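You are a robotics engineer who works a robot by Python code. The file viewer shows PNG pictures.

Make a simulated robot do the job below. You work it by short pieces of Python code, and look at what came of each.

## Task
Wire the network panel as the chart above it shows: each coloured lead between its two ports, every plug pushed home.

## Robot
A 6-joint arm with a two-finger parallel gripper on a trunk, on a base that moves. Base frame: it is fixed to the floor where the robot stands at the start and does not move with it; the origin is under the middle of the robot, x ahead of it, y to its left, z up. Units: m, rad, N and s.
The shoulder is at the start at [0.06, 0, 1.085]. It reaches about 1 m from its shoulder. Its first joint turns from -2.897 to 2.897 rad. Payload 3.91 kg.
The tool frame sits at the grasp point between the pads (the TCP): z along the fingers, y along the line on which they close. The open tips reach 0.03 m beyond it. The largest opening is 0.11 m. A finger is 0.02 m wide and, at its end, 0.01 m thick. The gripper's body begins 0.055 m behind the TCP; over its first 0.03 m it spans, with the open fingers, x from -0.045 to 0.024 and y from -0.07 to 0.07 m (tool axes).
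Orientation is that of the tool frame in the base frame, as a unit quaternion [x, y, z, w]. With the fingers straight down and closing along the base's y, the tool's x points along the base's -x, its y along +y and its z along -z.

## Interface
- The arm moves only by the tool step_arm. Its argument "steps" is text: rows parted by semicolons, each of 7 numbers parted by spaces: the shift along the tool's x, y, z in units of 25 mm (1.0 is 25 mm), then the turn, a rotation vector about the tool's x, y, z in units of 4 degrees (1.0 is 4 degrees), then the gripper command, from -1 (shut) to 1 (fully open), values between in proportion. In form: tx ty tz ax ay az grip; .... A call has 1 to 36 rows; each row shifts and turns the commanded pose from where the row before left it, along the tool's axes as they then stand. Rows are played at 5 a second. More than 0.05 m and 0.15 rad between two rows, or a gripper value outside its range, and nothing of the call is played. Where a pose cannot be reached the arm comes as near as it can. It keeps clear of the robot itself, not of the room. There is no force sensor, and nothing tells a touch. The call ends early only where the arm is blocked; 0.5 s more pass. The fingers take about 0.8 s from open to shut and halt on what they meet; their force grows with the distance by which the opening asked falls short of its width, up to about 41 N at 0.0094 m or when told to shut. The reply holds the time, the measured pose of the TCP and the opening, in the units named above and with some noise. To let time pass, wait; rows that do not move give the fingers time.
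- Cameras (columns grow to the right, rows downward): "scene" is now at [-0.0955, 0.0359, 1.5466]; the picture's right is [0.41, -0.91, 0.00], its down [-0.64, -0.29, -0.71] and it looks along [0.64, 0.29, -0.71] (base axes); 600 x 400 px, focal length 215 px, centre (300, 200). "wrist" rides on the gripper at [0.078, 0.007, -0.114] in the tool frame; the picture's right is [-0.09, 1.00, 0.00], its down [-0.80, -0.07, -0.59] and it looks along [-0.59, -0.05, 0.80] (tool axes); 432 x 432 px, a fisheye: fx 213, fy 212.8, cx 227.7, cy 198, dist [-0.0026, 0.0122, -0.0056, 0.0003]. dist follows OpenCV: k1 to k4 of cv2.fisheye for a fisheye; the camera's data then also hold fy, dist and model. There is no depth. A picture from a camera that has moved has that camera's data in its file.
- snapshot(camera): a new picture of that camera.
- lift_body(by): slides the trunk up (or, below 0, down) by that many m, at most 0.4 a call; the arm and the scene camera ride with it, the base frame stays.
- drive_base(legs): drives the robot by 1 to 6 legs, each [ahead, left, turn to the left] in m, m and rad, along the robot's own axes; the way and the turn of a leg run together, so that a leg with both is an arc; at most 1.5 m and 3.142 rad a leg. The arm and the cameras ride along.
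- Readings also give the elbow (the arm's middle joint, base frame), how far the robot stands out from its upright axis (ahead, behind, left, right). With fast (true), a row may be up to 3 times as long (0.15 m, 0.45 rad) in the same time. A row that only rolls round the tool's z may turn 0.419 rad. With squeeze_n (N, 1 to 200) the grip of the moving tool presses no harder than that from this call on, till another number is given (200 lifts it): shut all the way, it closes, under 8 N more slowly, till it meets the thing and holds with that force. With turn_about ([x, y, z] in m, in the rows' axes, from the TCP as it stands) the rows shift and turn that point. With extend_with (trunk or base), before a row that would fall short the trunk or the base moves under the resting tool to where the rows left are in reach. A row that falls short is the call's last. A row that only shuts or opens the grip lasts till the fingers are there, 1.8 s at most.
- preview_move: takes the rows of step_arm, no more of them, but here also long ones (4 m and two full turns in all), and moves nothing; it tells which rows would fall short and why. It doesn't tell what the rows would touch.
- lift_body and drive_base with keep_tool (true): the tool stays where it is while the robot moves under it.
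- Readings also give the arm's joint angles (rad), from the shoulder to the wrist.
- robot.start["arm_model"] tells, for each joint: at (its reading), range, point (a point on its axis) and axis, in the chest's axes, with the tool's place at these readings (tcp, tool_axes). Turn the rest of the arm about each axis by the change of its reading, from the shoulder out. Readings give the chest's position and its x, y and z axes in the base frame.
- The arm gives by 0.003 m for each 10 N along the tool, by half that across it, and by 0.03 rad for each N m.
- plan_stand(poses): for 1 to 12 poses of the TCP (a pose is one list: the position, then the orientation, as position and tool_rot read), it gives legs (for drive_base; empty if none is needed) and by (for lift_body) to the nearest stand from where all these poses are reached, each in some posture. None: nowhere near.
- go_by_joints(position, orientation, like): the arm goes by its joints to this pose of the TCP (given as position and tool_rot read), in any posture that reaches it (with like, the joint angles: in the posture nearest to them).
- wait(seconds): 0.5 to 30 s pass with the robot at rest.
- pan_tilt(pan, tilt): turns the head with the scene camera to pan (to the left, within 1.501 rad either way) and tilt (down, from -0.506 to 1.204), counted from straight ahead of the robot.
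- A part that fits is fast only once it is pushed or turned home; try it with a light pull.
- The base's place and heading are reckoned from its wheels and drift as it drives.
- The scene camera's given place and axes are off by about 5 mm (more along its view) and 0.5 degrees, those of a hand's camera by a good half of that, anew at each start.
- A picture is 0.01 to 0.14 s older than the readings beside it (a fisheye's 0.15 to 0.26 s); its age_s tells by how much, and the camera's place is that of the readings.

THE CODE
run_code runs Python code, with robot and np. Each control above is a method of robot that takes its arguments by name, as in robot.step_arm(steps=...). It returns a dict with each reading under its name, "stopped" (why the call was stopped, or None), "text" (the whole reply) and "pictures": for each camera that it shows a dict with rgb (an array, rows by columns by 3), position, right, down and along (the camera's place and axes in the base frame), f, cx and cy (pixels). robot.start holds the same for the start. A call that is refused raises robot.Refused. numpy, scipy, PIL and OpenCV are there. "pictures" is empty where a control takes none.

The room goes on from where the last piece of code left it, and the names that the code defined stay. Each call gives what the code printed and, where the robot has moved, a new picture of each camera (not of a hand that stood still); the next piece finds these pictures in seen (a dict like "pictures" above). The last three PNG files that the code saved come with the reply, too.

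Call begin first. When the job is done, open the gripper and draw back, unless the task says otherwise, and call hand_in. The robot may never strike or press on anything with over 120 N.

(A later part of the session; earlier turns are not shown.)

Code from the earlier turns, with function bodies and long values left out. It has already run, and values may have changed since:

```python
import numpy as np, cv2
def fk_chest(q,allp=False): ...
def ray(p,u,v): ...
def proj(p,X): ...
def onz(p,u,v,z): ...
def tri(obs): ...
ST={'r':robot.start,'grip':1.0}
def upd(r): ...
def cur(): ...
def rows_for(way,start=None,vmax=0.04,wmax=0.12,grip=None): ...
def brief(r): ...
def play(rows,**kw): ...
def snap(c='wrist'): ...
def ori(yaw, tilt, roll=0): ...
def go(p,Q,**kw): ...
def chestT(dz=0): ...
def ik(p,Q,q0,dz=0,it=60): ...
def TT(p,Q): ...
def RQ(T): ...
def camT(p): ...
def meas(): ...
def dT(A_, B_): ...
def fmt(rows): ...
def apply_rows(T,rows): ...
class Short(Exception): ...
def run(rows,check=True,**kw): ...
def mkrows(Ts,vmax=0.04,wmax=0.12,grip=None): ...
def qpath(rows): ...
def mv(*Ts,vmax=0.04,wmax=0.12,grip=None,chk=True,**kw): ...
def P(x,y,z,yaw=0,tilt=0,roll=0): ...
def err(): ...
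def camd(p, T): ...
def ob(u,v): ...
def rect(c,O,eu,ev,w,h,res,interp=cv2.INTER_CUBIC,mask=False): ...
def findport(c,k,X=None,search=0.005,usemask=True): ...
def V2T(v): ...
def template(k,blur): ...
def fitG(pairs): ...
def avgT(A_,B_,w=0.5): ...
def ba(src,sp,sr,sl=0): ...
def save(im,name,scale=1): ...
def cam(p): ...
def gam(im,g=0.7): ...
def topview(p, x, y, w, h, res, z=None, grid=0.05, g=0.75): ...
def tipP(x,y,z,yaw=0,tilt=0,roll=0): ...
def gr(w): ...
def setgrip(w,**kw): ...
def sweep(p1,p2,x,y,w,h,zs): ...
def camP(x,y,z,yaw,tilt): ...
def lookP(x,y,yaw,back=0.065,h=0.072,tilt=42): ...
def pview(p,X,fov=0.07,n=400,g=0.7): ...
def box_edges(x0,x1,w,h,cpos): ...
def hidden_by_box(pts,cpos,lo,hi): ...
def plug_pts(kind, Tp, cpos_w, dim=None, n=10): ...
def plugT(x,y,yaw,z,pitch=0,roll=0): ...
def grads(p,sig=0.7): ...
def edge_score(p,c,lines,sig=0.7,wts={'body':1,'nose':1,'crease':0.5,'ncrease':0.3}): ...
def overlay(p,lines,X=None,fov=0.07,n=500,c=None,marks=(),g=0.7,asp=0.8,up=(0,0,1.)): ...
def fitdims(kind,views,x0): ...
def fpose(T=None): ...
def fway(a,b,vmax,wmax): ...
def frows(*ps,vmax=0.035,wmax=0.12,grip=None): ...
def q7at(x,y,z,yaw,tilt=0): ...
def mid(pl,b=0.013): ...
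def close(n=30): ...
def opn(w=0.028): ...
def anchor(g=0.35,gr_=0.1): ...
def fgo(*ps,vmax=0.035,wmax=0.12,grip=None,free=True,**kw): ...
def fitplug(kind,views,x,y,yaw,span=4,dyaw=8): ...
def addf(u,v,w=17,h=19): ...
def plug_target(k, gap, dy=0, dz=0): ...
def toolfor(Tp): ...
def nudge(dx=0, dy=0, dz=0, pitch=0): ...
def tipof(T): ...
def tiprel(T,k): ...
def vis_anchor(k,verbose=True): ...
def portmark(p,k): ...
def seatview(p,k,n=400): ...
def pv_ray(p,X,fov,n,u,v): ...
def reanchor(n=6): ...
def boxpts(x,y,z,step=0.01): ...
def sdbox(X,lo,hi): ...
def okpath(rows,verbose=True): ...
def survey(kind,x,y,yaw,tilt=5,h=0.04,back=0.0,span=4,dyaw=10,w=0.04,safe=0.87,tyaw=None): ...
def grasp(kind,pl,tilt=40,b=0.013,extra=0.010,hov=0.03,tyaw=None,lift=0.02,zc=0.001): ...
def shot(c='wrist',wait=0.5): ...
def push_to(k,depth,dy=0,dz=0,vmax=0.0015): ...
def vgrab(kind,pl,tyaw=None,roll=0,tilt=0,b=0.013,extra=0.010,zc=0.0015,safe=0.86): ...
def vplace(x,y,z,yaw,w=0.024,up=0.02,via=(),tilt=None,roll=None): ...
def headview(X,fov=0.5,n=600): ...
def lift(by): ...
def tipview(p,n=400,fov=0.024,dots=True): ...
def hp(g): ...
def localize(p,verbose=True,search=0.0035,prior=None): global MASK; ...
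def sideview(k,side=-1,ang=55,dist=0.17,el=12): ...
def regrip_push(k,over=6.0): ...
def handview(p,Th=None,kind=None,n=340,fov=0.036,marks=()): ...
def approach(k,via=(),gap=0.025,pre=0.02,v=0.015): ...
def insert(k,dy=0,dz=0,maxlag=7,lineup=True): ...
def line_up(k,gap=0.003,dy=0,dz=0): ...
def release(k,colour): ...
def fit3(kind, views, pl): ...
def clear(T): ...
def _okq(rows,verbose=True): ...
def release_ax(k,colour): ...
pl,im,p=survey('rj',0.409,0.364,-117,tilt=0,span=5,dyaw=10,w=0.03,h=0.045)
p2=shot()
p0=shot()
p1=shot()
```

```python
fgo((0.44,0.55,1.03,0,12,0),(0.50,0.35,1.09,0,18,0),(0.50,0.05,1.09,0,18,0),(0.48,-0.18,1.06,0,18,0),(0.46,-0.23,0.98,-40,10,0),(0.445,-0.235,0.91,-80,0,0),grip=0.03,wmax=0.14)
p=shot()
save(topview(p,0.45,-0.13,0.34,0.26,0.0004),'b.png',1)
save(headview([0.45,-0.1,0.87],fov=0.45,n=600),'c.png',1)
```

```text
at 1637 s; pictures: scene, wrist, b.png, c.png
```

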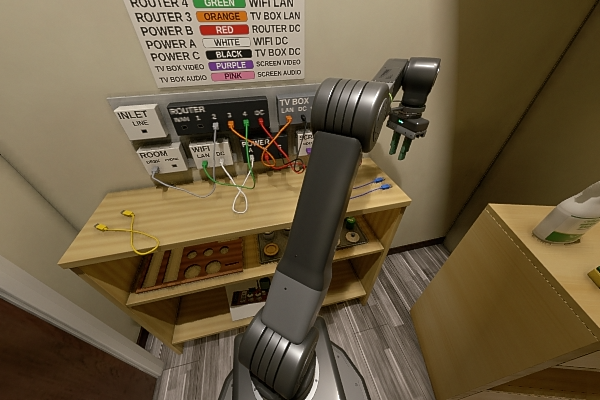

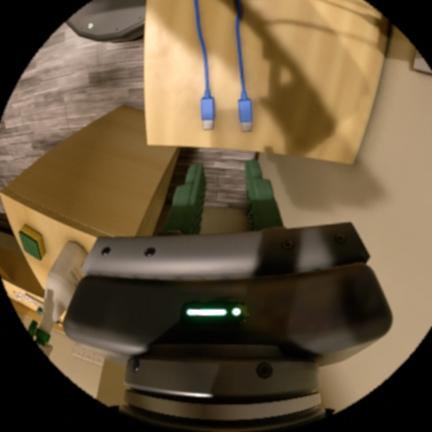

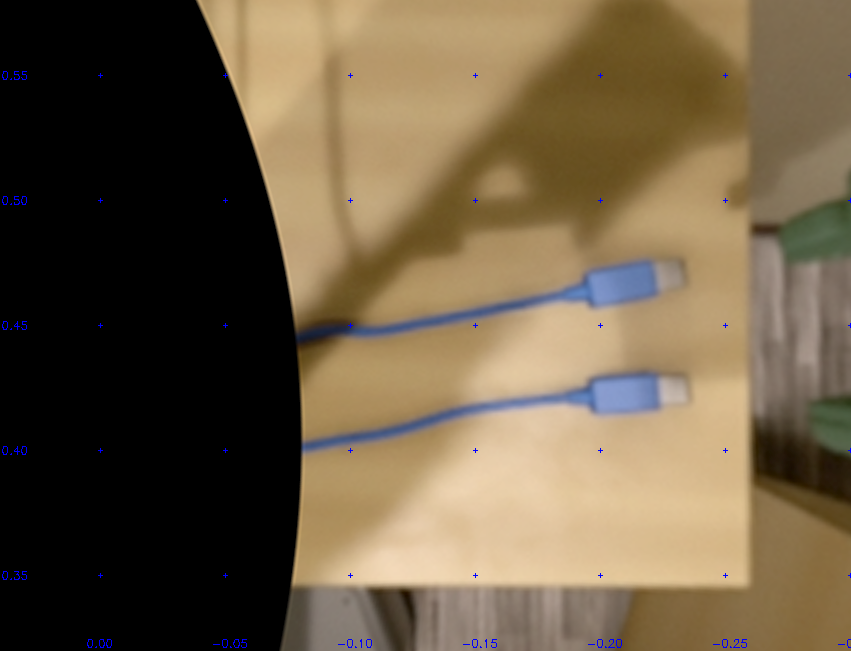

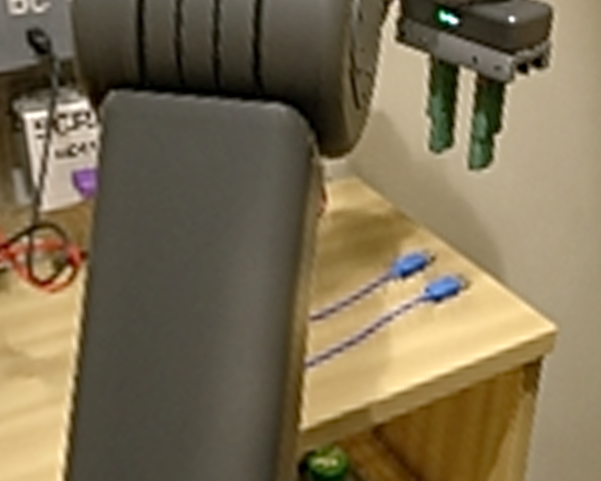

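```python
pl,im,p=survey('rj',0.469,-0.221,-80,tilt=8,span=5,dyaw=8,w=0.03,h=0.04)
save(im,'b.png',1.3)
ps=grasp('rj',pl,tilt=12,extra=0.010)
save(np.hstack([handview(q,n=340,fov=0.05) for q in ps]),'a.png',1.3)
```

```text
plug [  0.4679  -0.2198 -79.9351] score 0.431
opening 0.0137
err at grasp [-0.7  0.7  0.7 -3.1 -0.2 -1.2]
at 1644 s; pictures: scene, wrist, b.png, a.png
```

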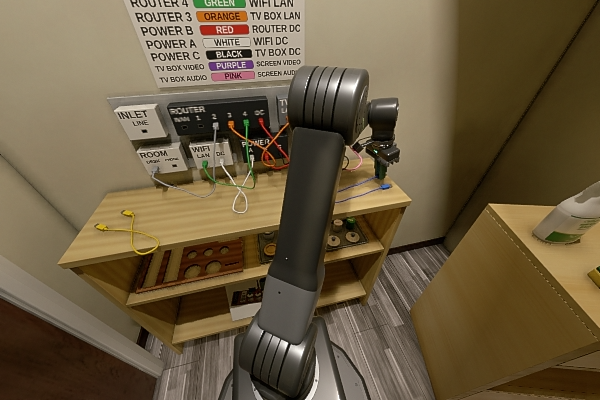

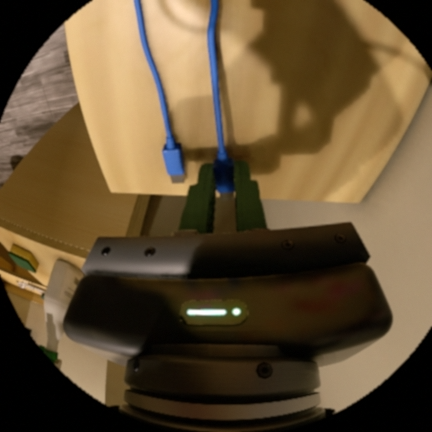

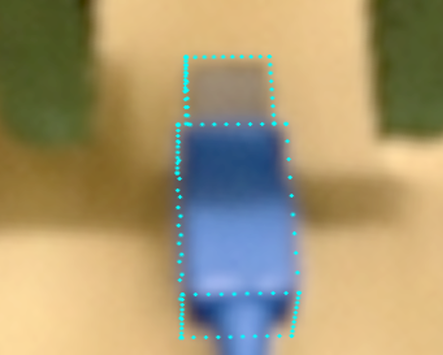

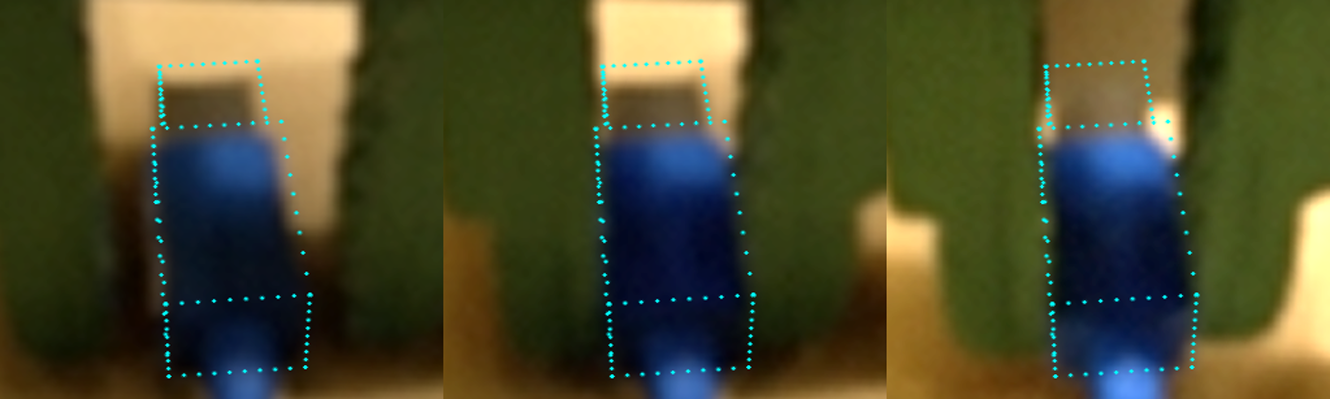

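```python
fgo((0.465,-0.20,0.88,-80,5,0),(0.465,-0.19,0.94,-80,0,0),vmax=0.012,free=False)
p0=shot()
lift(0.07); p1=shot()
lift(0.07); p2=shot()
save(np.hstack([pview(p,[0.43,-0.12,0.84],fov=0.32,n=450) for p in (p0,p1,p2)]),'a.png',1)
save(headview([0.45,-0.12,0.87],fov=0.45,n=600),'c.png',1)
```

```text
chest 0.8499 err [ 0.5 -0.7 -0.6  4.3  1.4 -0.8]
chest 0.9205 err [-1.  -0.7  0.4  4.3  1.4 -0.8]
at 1652 s; pictures: scene, wrist, a.png, c.png
```

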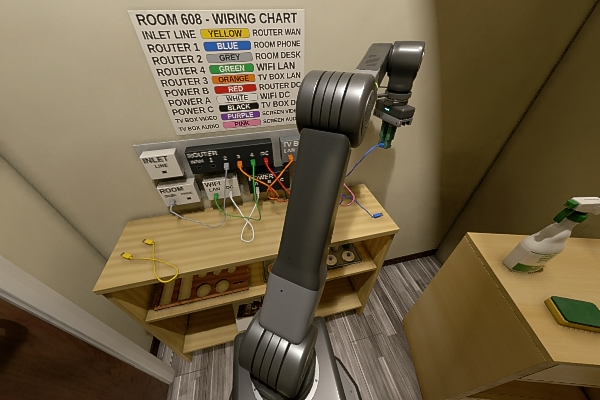

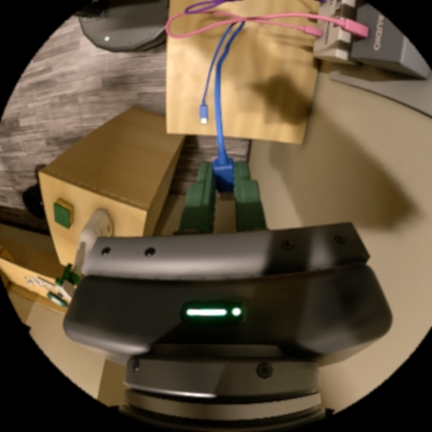

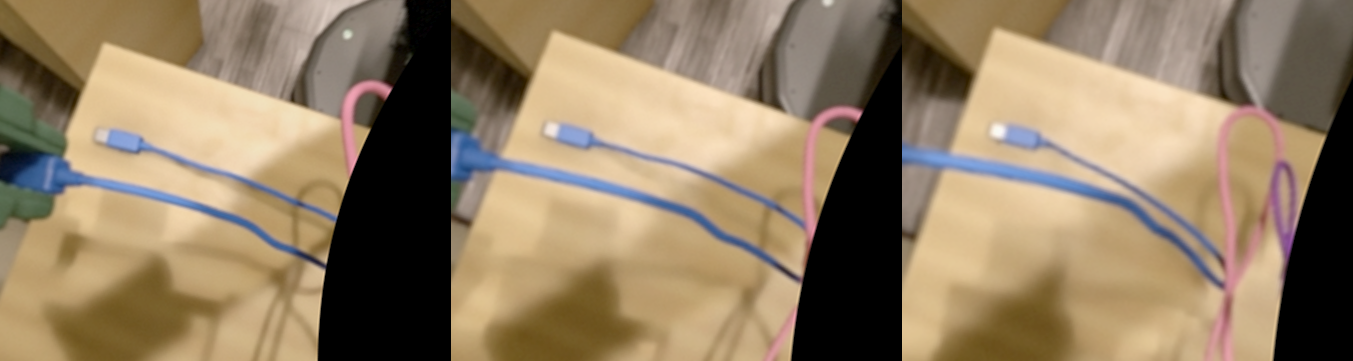

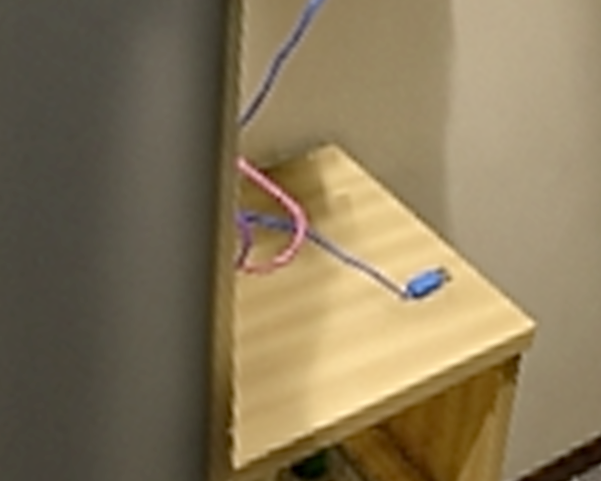

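```python
lift(0.07); p0=shot()
lift(0.08); p1=shot()
fgo((0.465,-0.18,1.31,-60,5,0),vmax=0.012,wmax=0.06); p2=shot()
print(fpose())
save(np.hstack([pview(p,[0.44,-0.14,0.86],fov=0.32,n=450) for p in (p0,p1,p2)]),'a.png',1)
save(headview([0.45,-0.12,0.95],fov=0.5,n=600),'c.png',1)
```

```text
chest 0.9866 err [ 0.   0.3 -1.6  5.7  2.7 -0.8]
chest 1.069 err [ 0.9 -0.5  0.2  4.3  1.4 -0.8]
[  0.4651  -0.18     1.3099 -60.021    4.9723   0.012 ]
at 1661 s; pictures: scene, wrist, a.png, c.png
```

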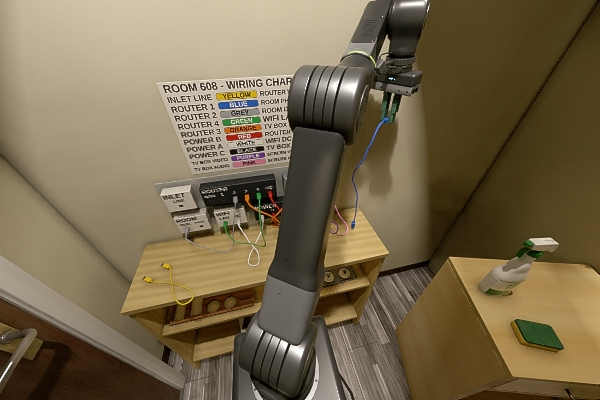

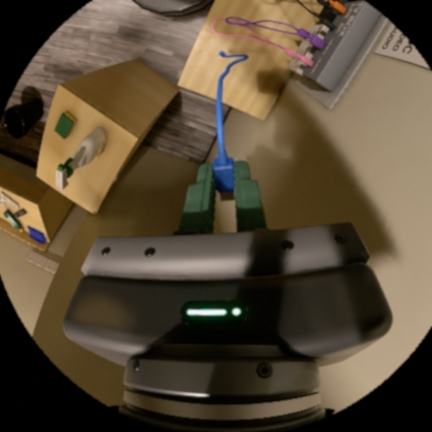

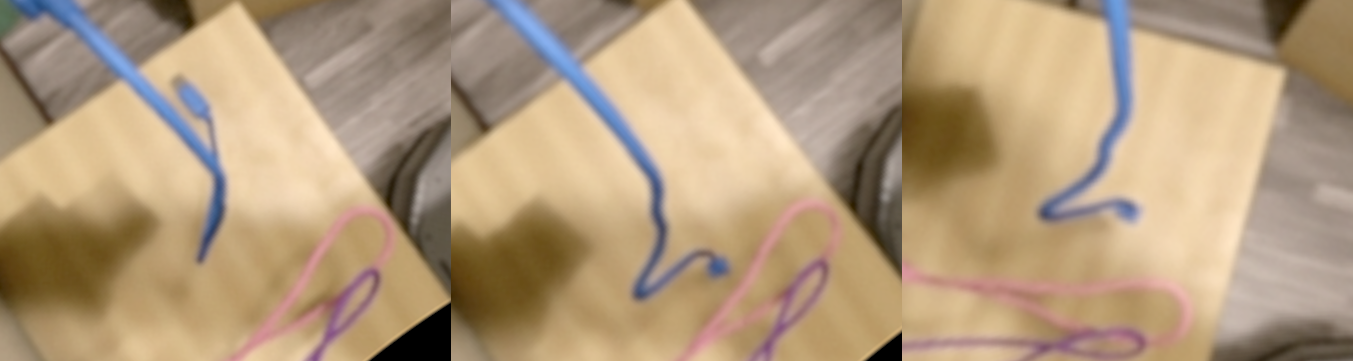

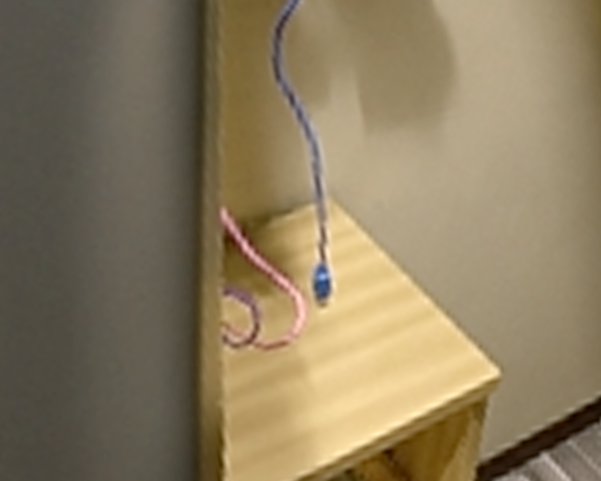

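```python
for c in [(0.46,-0.18,1.42,0,25),(0.46,0.16,1.42,0,25),(0.48,0.16,1.42,0,25),(0.48,0.16,1.42,0,20),(0.48,0.45,1.42,0,25),(0.46,0.16,1.42,0,15)]:
    print(c,q7at(c[0],c[1],c[2]-0.289,c[3],c[4]).round(2))
```

```text
(0.46, -0.18, 1.42, 0, 25) [ 0.76  0.5   0.    1.22  0.34  1.12 -0.89]
(0.46, 0.16, 1.42, 0, 25) [-0.04  0.08  0.    1.8  -0.    0.82  0.  ]
(0.48, 0.16, 1.42, 0, 25) [-0.04  0.13  0.    1.75 -0.    0.82  0.  ]
(0.48, 0.16, 1.42, 0, 20) [-0.04  0.16  0.    1.69 -0.    0.94  0.  ]
(0.48, 0.45, 1.42, 0, 25) [-0.78  0.28  0.    1.65 -0.37  0.91  0.93]
(0.46, 0.16, 1.42, 0, 15) [-0.04  0.16  0.    1.68 -0.    1.04  0.  ]
at 1661 s; pictures: none, as the robot has not moved
```

```python
for c in [(0.46,-0.18,1.42,0,25),(0.46,0.16,1.42,0,25),(0.48,0.16,1.42,0,25),(0.48,0.16,1.42,0,20),(0.48,0.45,1.42,0,25),(0.46,-0.18,1.42,0,32)]:
    print(c,q7at(*c).round(2))
```

```text
(0.46, -0.18, 1.42, 0, 25) [ 0.76  0.55  0.    0.33  0.33  1.92 -0.63]
(0.46, 0.16, 1.42, 0, 25) [-0.04  0.06  0.    1.   -0.    1.64  0.  ]
(0.48, 0.16, 1.42, 0, 25) [-0.04  0.1   0.    0.96 -0.    1.64  0.  ]
(0.48, 0.16, 1.42, 0, 20) [-0.04  0.15  0.    0.89 -0.    1.75  0.  ]
(0.48, 0.45, 1.42, 0, 25) [-0.79  0.26  0.    0.84 -0.3   1.71  0.66]
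(0.46, -0.18, 1.42, 0, 32) [ 0.8   0.48  0.    0.47  0.41  1.77 -0.66]
at 1661 s; pictures: none, as the robot has not moved
```

```python
fgo((0.46,-0.17,1.35,-20,20,0),(0.455,-0.15,1.42,0,30,0),vmax=0.012,wmax=0.06)
upd(robot.wait(seconds=1)); h0=headview([0.40,-0.1,1.0],fov=0.5,n=450)
fgo((0.455,0.15,1.42,0,25,0),vmax=0.018); p0=shot()
fgo((0.48,0.45,1.42,0,22,0),vmax=0.018)
fgo((0.50,0.45,1.30,0,10,0),vmax=0.015)
upd(robot.wait(seconds=2)); p1=shot()
save(np.hstack([topview(p1,0.47,0.45,0.30,0.30,0.0007)]),'a.png',1.4)
save(h0,'c.png',1)
```

```text
at 1682 s; pictures: scene, wrist, a.png, c.png
```

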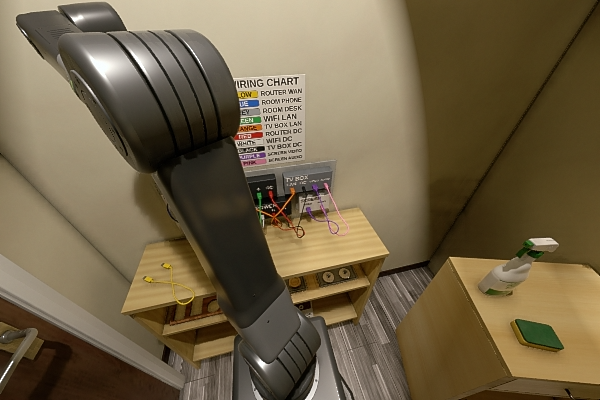

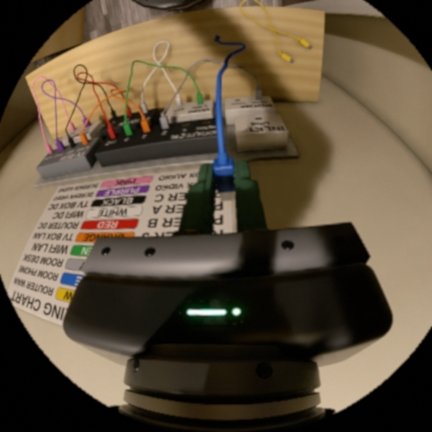

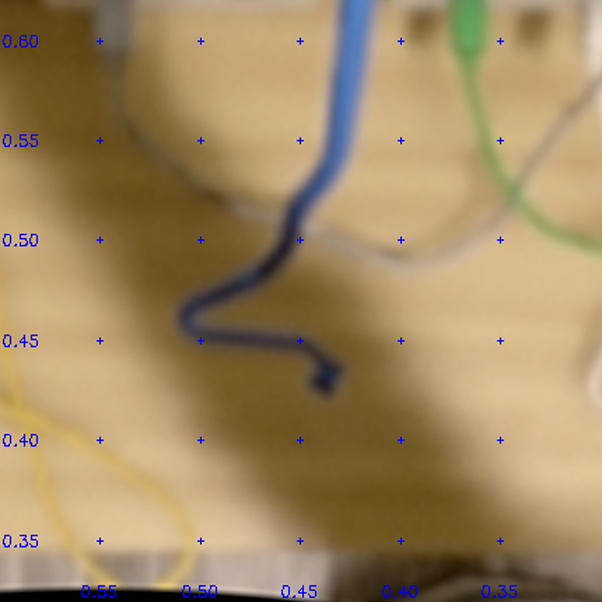

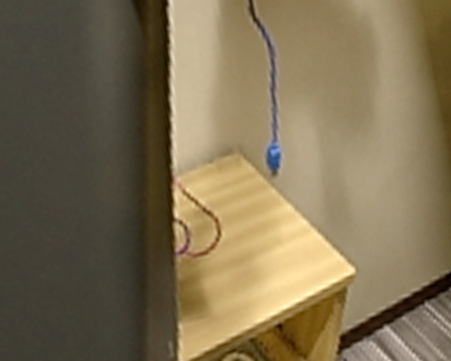

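```python
fgo((0.525,0.475,1.27),vmax=0.008); upd(robot.wait(seconds=1.5)); p0=shot()
lift(-0.04)
fgo((0.50,0.475,1.205),vmax=0.008); p1=shot()
fgo((0.475,0.47,1.17),vmax=0.008); p2=shot()
save(np.hstack([topview(p,0.45,0.46,0.22,0.24,0.0007) for p in (p0,p1,p2)]),'a.png',1.4)
```

```text
chest 1.0322 err [-1.1  0.5  0.4 -1.7 -0.3  2.9]
at 1692 s; pictures: scene, wrist, a.png
```

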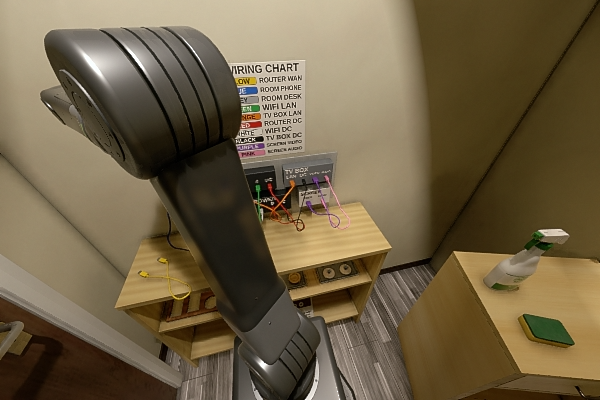

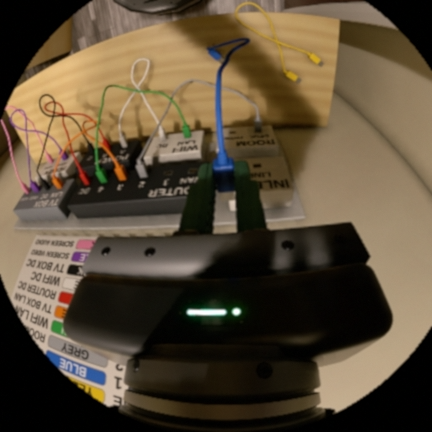

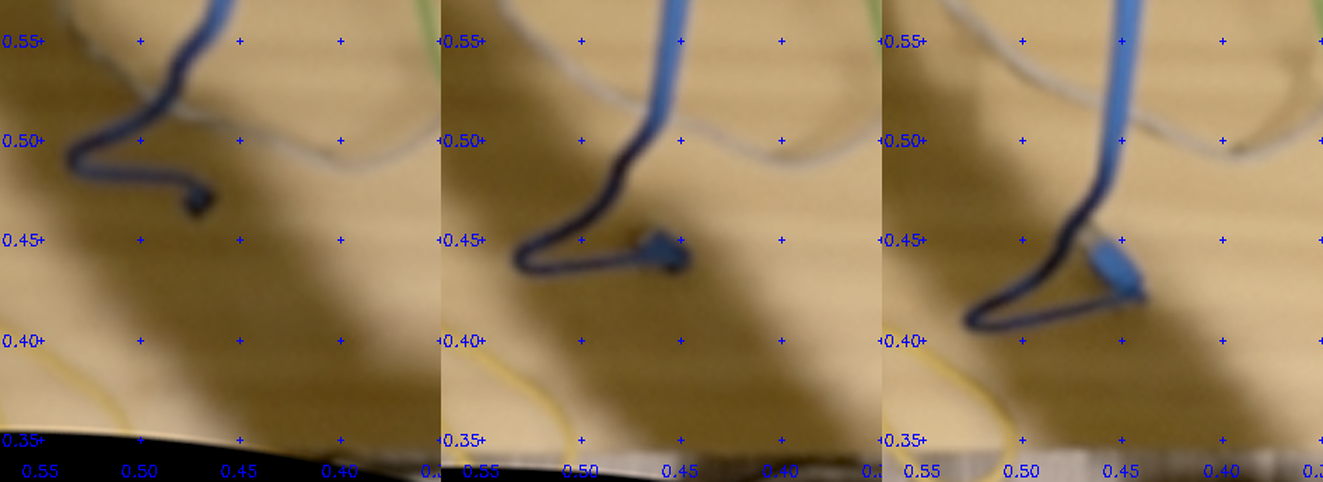

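```python
fgo((0.475,0.44,1.17,0,12,0),vmax=0.01)
lift(-0.06)
fgo((0.485,0.40,1.14,0,12,0),vmax=0.012)
lift(-0.06); p0=shot()
fgo((0.495,0.37,1.12,0,12,0),vmax=0.012)
lift(-0.065)
fgo((0.50,0.361,1.11,0,14,0),vmax=0.012)
lift(0.78-ST['r']['chest position'][2]); p1=shot(); print(fpose())
save(np.hstack([topview(p,0.45,0.46,0.26,0.24,0.0006) for p in (p0,p1)]),'a.png',1.4)
save(np.hstack([handview(q,n=380,fov=0.045) for q in (p0,p1)]),'b.png',1.2)
```

```text
chest 0.97 err [-0.3 -1.5  1.1 -2.7  0.6 -3.9]
chest 0.9103 err [ 0.6  0.2 -0.6 -0.7 -2.  -3.5]
chest 0.8472 err [ 1.  -0.6  1.3 -0.9 -2.  -3.5]
chest 0.7799 err [ 0.6 -0.5 -0.7 -0.3  2.4 -1.5]
[ 0.5002  0.3607  1.0427 -0.0093 13.9848 -0.0016]
at 1707 s; pictures: scene, wrist, a.png, b.png
```

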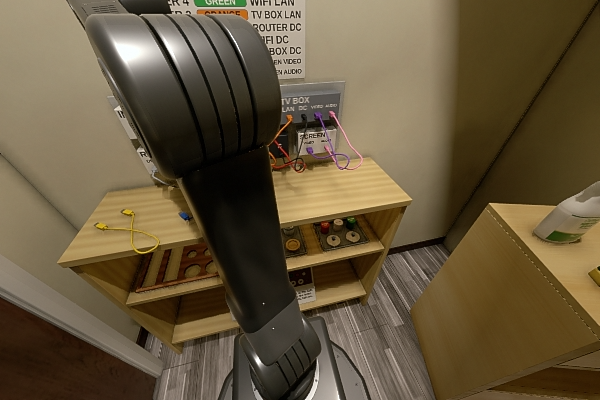

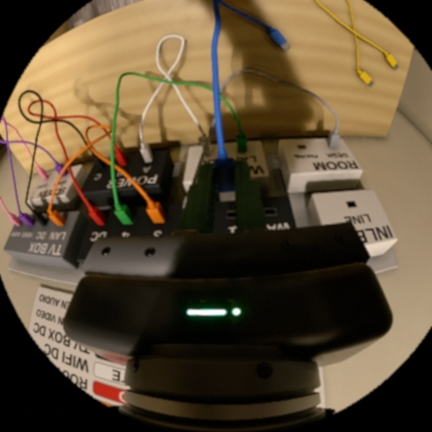

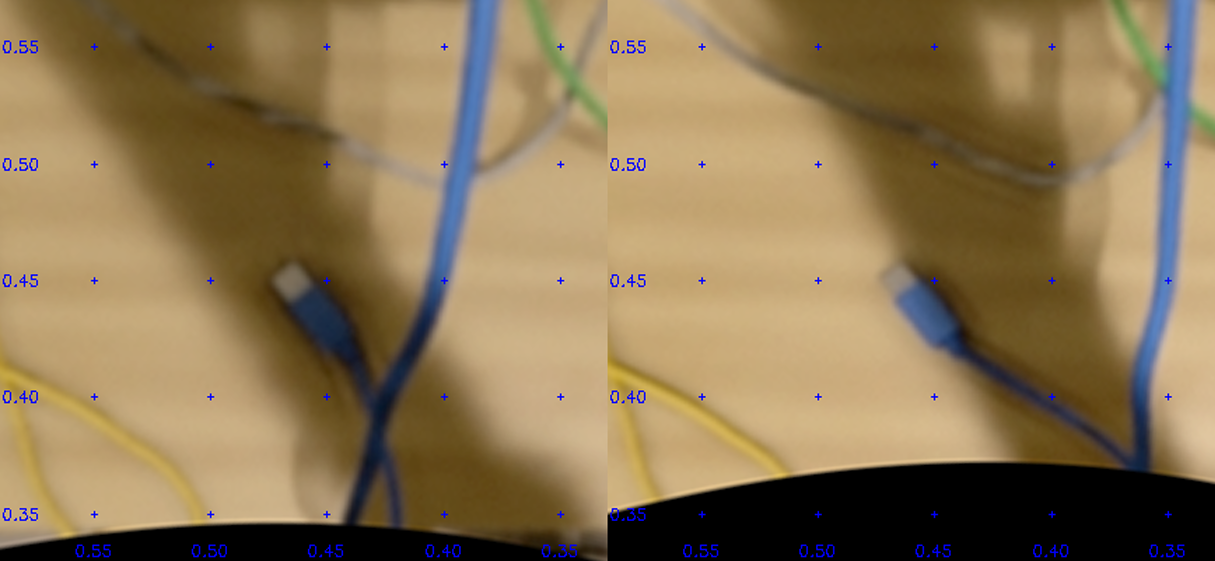

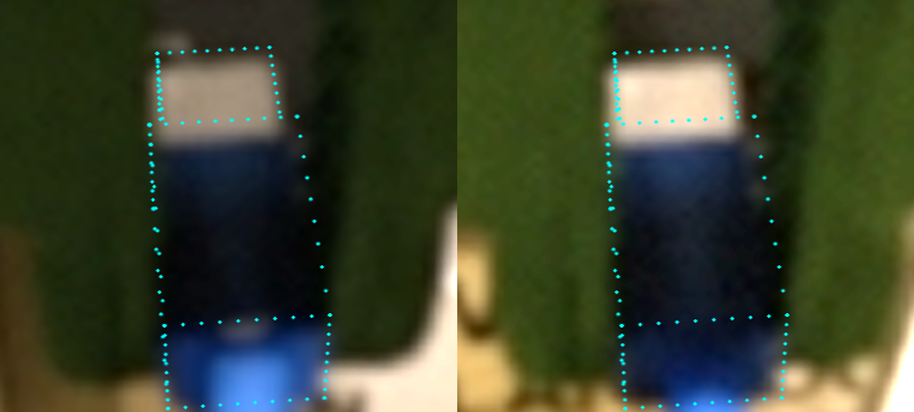

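```python
nudge(0,0.2,-0.7)
p=approach('r1',via=[(0.53,0.361,1.03,0,12,0)],gap=0.02,pre=0)
ok,im=insert('r1'); save(np.hstack([handview(p,n=300,fov=0.045,marks=portmark(p,'r1')),im]),'a.png',1.3)
```

```text
tip rel port [-21.42   0.36   0.15]
features 19
lined up [-3.23 -0.09  0.11] nf 13
0.5>-0.1(0.3,-0.4) | 2.0>1.9(0.5,-0.2) | 3.5>2.9(0.4,-0.5) | 5.0>3.9(0.2,-0.4) | 6.5>4.5(0.3,-0.5) | 8.0>6.5(0.2,-0.5) | 9.5>7.6(0.1,-0.4) | 11.0>8.2(0.2,-0.5) | 12.5>9.0(0.1,-0.4) | 14.0>10.9(0.1,-0.4) | 15.5>12.2(0.1,-0.3) | 17.0>13.6(0.2,-0.4) | 18.5>13.4(0.1,-0.4) nf 10
HOME at 13.45 of 13.0; under pull 13.57; again 13.51
at 1731 s; pictures: scene, wrist, a.png
```

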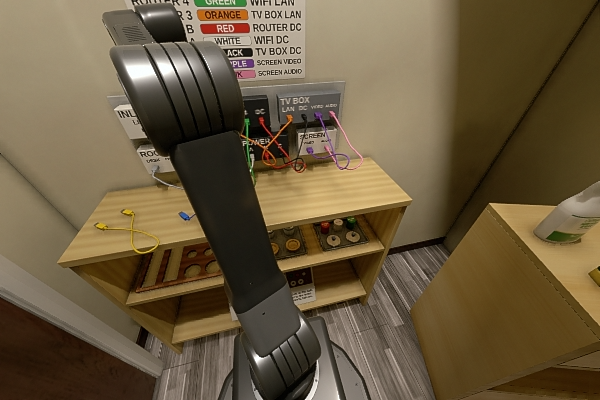

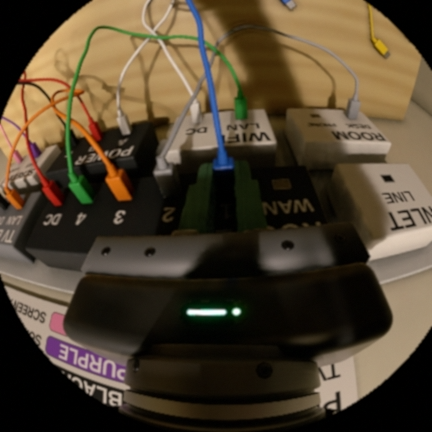

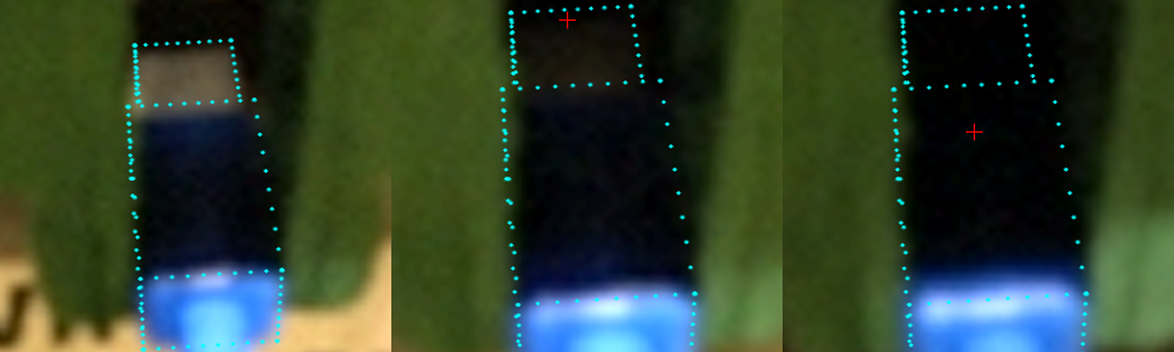

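```python
im=release('r1','blue'); save(im,'b.png',1.3)
fgo((0.52,0.40,1.08,0,15,0),(0.47,0.49,1.04,10,8,0),(0.45,0.48,0.93,25,5,0),grip=0.03)
p=shot(); save(topview(p,0.44,0.42,0.32,0.26,0.0005),'c.png',1.2)
pl,im=fitplug('rj',[p],0.444,0.461,38,6,12); save(im,'a.png',1.2)
```

```text
plug [ 0.4441  0.4593 37.2751] score 0.404
at 1737 s; pictures: scene, wrist, b.png, c.png, a.png
```

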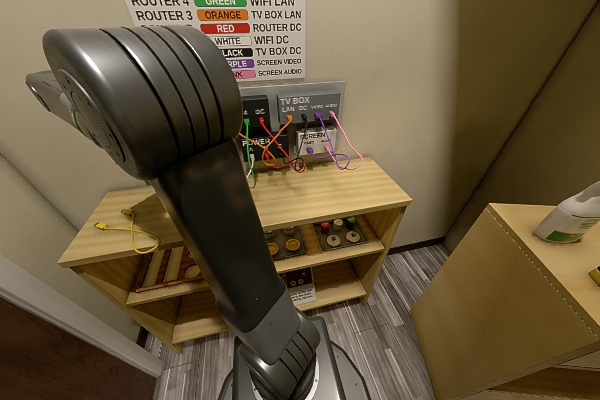

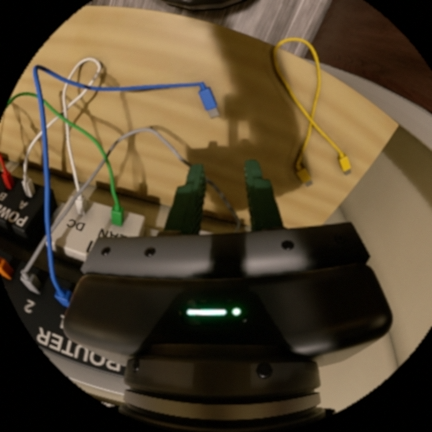

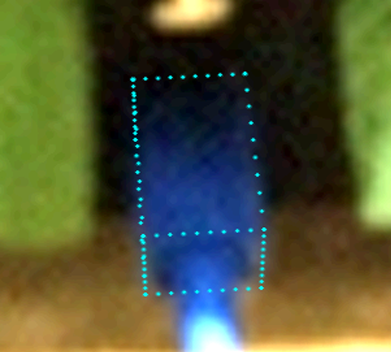

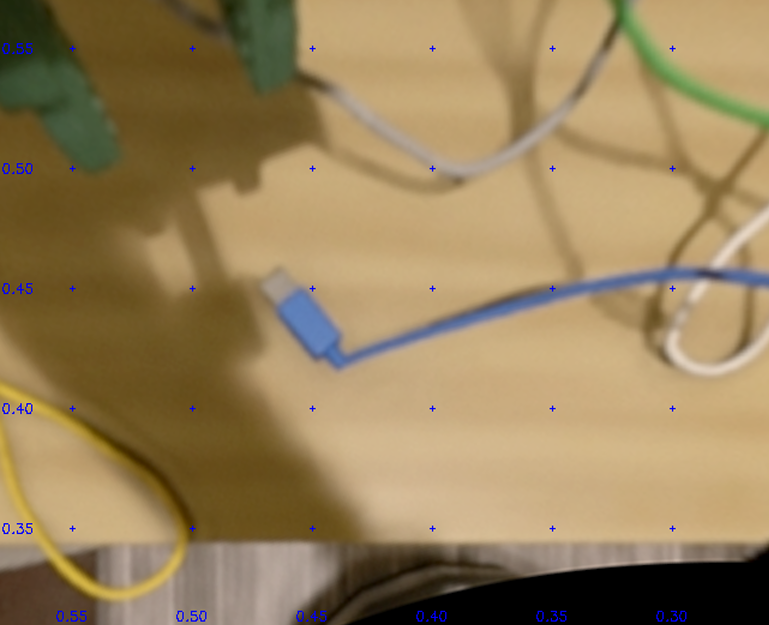

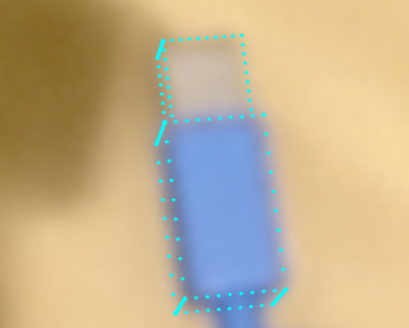

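```python
pl,im,p=survey('rj',*pl,tilt=10,span=4,dyaw=8,w=0.03,h=0.04)
save(im,'b.png',1.3)
ps=grasp('rj',pl,tilt=30,extra=0.009)
save(np.hstack([handview(q,n=340,fov=0.05) for q in ps]),'a.png',1.3)
```

```text
plug [ 0.4434  0.4612 40.5491] score 0.508
opening 0.0137
err at grasp [-0.2  0.7  0.5 -4.3  1.9 -4.6]
at 1746 s; pictures: scene, wrist, b.png, a.png
```

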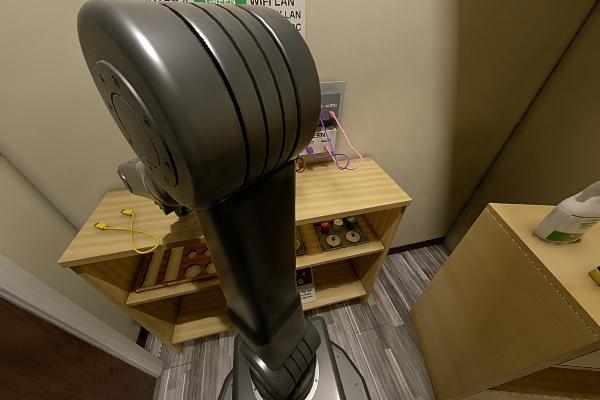

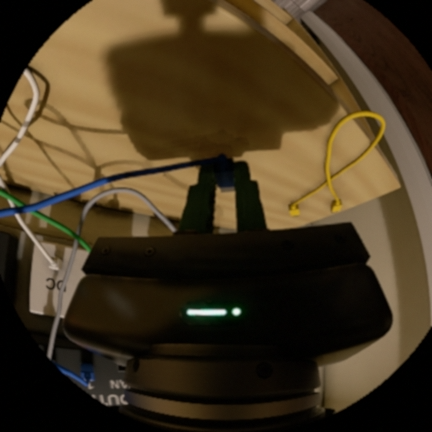

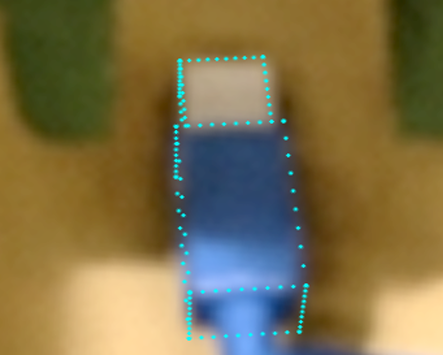

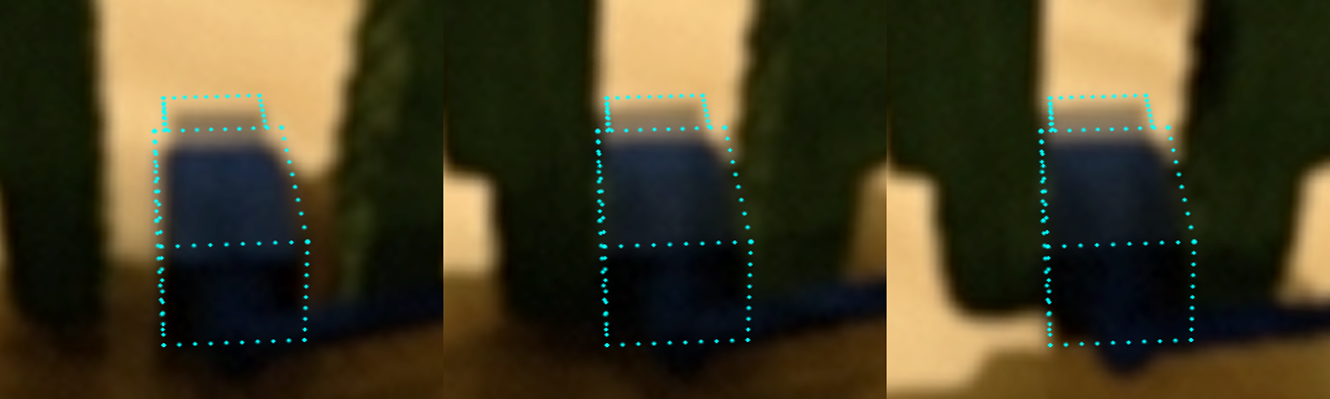

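```python
nudge(0,0,-0.5)
p=approach('room_phone',via=[(0.44,0.465,0.88,30,30,0),(0.48,0.477,0.915,0,30,0)])
save(handview(p,n=450,fov=0.05,marks=portmark(p,'room_phone')),'a.png',1)
```

```text
tip rel port [-24.8   -0.22   0.69]
features 8
at 1751 s; pictures: scene, wrist, a.png
```

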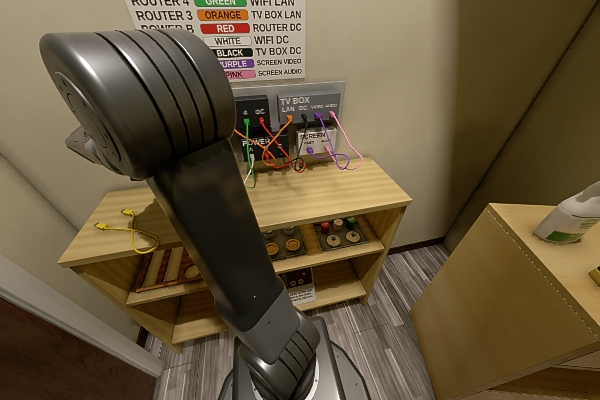

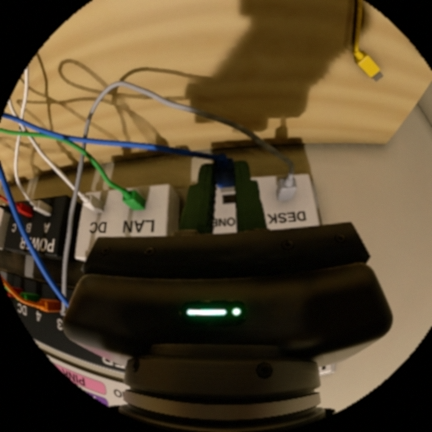

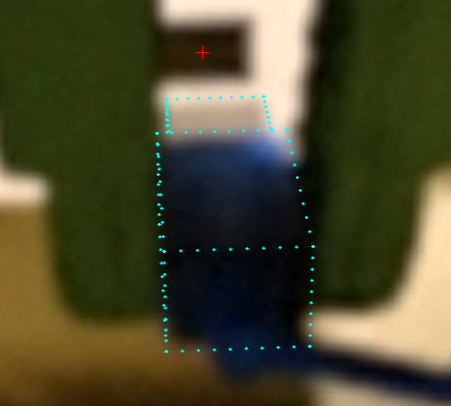

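```python
ok,im=insert('room_phone'); save(im,'a.png',1.3)
if ok: save(release_ax('room_phone','blue'),'b.png',1.3)
```

```text
lined up [-2.61  0.15  0.32] nf 10
0.5>0.3(-0.8,-0.3) | 2.0>1.3(-0.4,0.1) | 3.5>2.4(-0.8,-0.5) | 5.0>3.5(-0.5,-0.4) | 6.5>4.6(-0.6,-0.5) | 8.0>6.4(-0.3,-0.5) | 9.5>7.3(-0.4,-0.5) | 11.0>7.8(-0.5,-0.5) | 12.5>8.4(-0.4,-0.4) | 14.0>9.2(-0.3,-0.5) | 15.5>11.9(-0.3,-0.4) | 17.0>13.1(-0.3,-0.5) | 18.5>13.4(-0.3,-0.5) | 20.0>13.5(-0.3,-0.4) nf 8
HOME at 13.47 of 13.0; under pull 13.38; again 13.41
at 1777 s; pictures: scene, wrist, a.png, b.png
```

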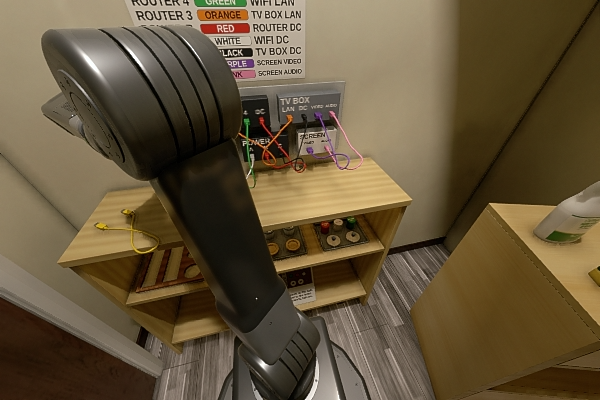

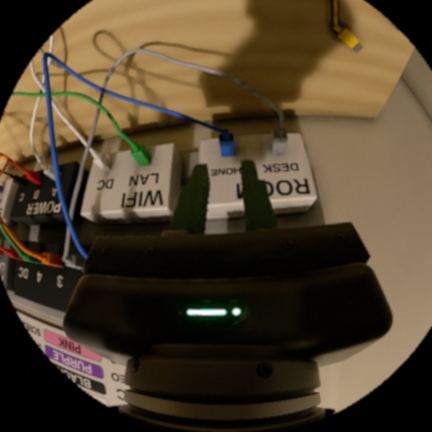

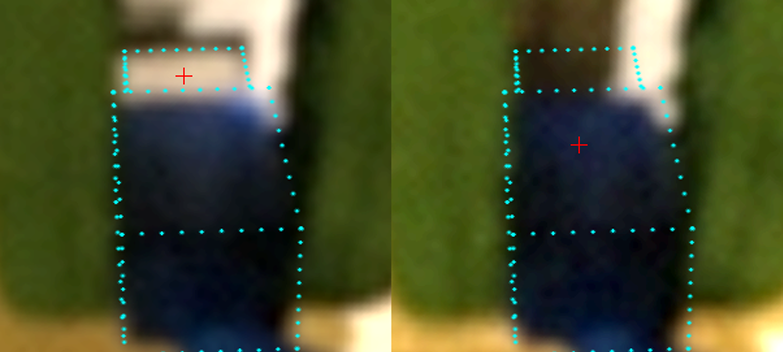

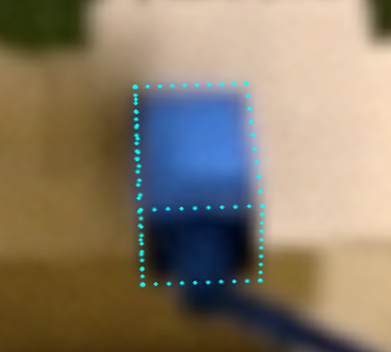

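```python
fgo((0.48,0.55,0.97,10,15,0),(0.45,0.66,0.92,50,10,0),grip=0.03)
pl,im,p=survey('rj',0.456,0.688,57,tilt=10,span=5,dyaw=10,w=0.03,h=0.04)
save(im,'b.png',1.3)
ps=grasp('rj',pl,tilt=14,extra=0.010)
save(np.hstack([handview(q,n=340,fov=0.05) for q in ps]),'a.png',1.3)
```

```text
plug [ 0.4534  0.6874 55.1589] score 0.487
opening 0.0136
err at grasp [-1.3  1.7  0.7  0.3  3.4 -2. ]
at 1787 s; pictures: scene, wrist, b.png, a.png
```

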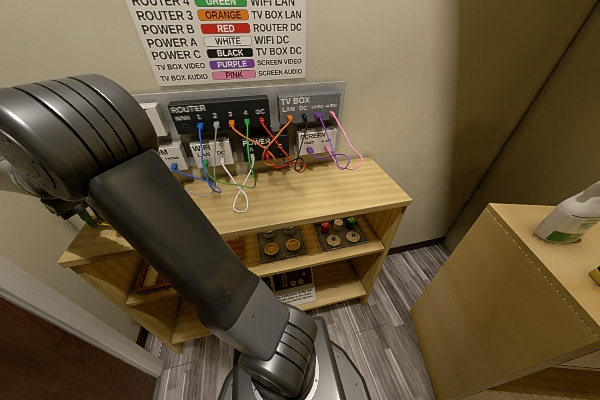

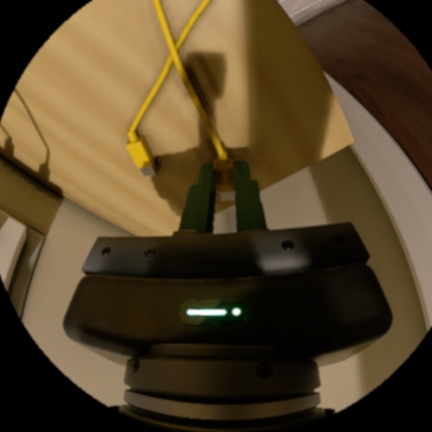

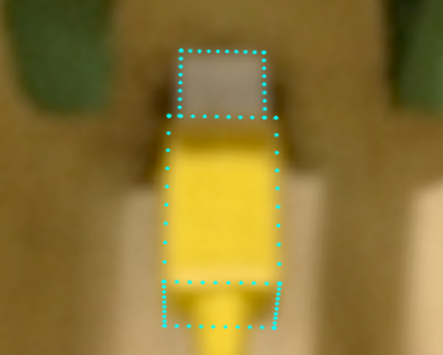

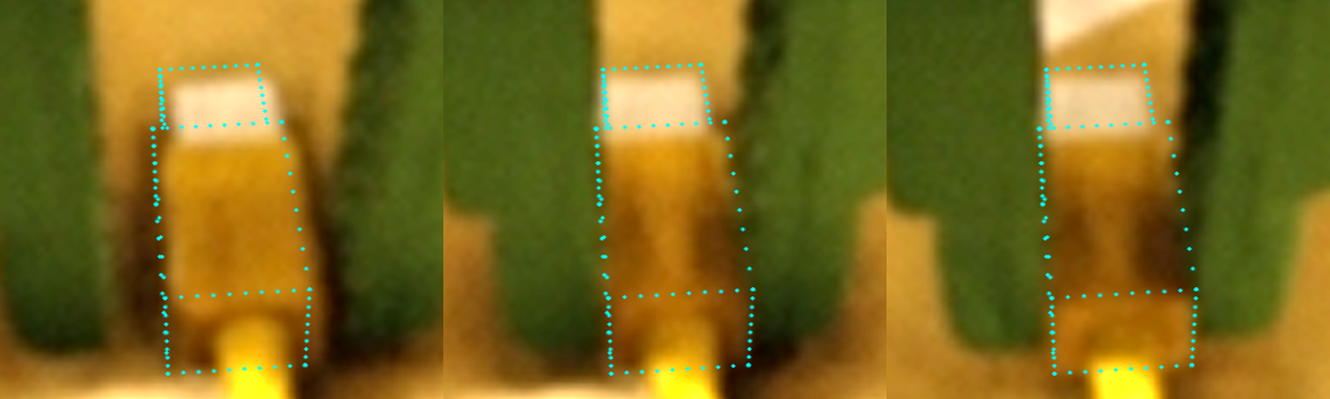

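```python
nudge(0,0,-0.3)
fgo((0.45,0.65,0.90,35,14,0),(0.46,0.56,0.99,10,14,0),(0.50,0.44,1.04,0,14,0),vmax=0.015,free=False); p0=shot()
p=approach('r_wan',via=[(0.525,0.4055,1.03,0,14,0)],gap=0.02,pre=0)
save(topview(p0,0.46,0.56,0.36,0.28,0.0005),'c.png',1)
save(handview(p,n=400,fov=0.045,marks=portmark(p,'r_wan')),'a.png',1)
```

```text
tip rel port [-20.63  -0.77  -0.23]
features 16
at 1796 s; pictures: scene, wrist, c.png, a.png
```

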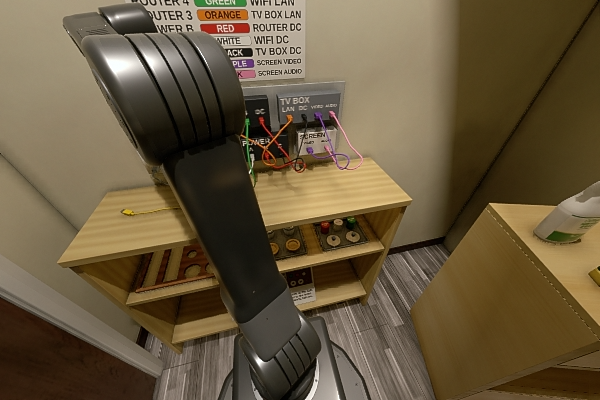

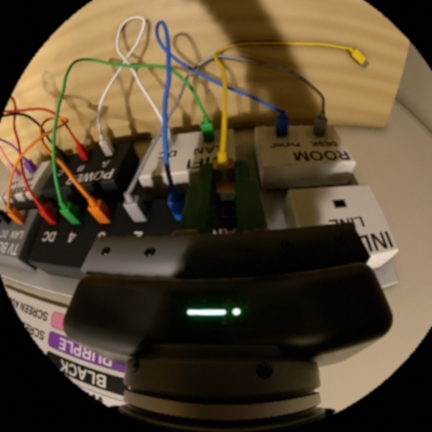

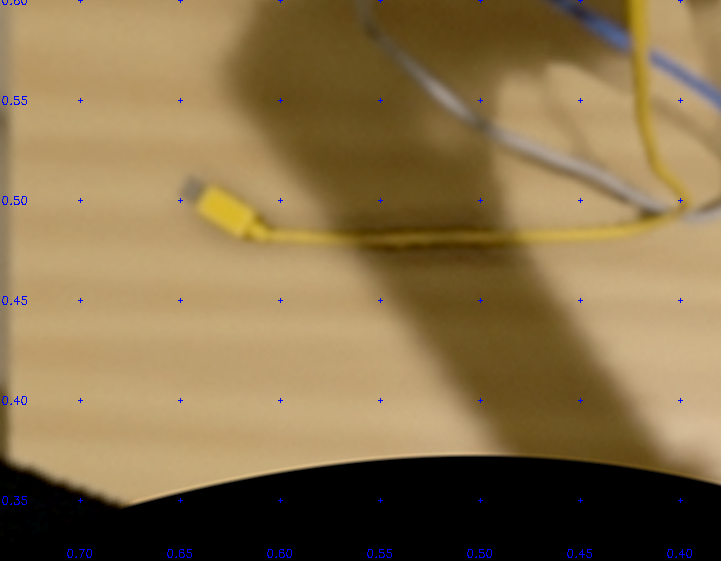

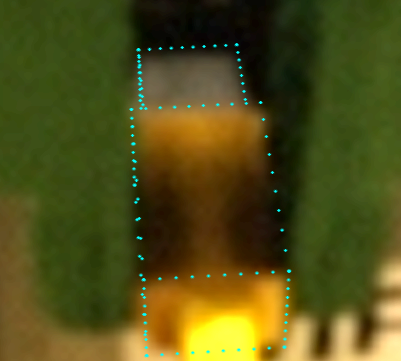

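```python
ok,im=insert('r_wan'); save(im,'a.png',1.3)
if ok: save(release('r_wan','yellow'),'b.png',1.3)
```

```text
lined up [-2.34  0.3  -0.21] nf 16
0.5>0.6(0.1,0.5) | 2.0>1.8(-0.3,0.3) | 3.5>2.9(-0.1,0.4) | 5.0>3.3(-0.2,0.3) | 6.5>5.5(-0.0,0.3) | 8.0>6.3(-0.2,0.4) | 9.5>6.9(-0.2,0.3) | 11.0>7.7(-0.2,0.3) | 12.5>8.4(-0.1,0.3) | 14.0>11.0(-0.1,0.3) | 15.5>12.4(-0.1,0.3) | 17.0>12.6(-0.1,0.3) | 18.5>12.6(-0.1,0.3) nf 10
HOME at 12.59 of 13.0; under pull 12.57; again 12.59
at 1819 s; pictures: scene, wrist, a.png, b.png
```

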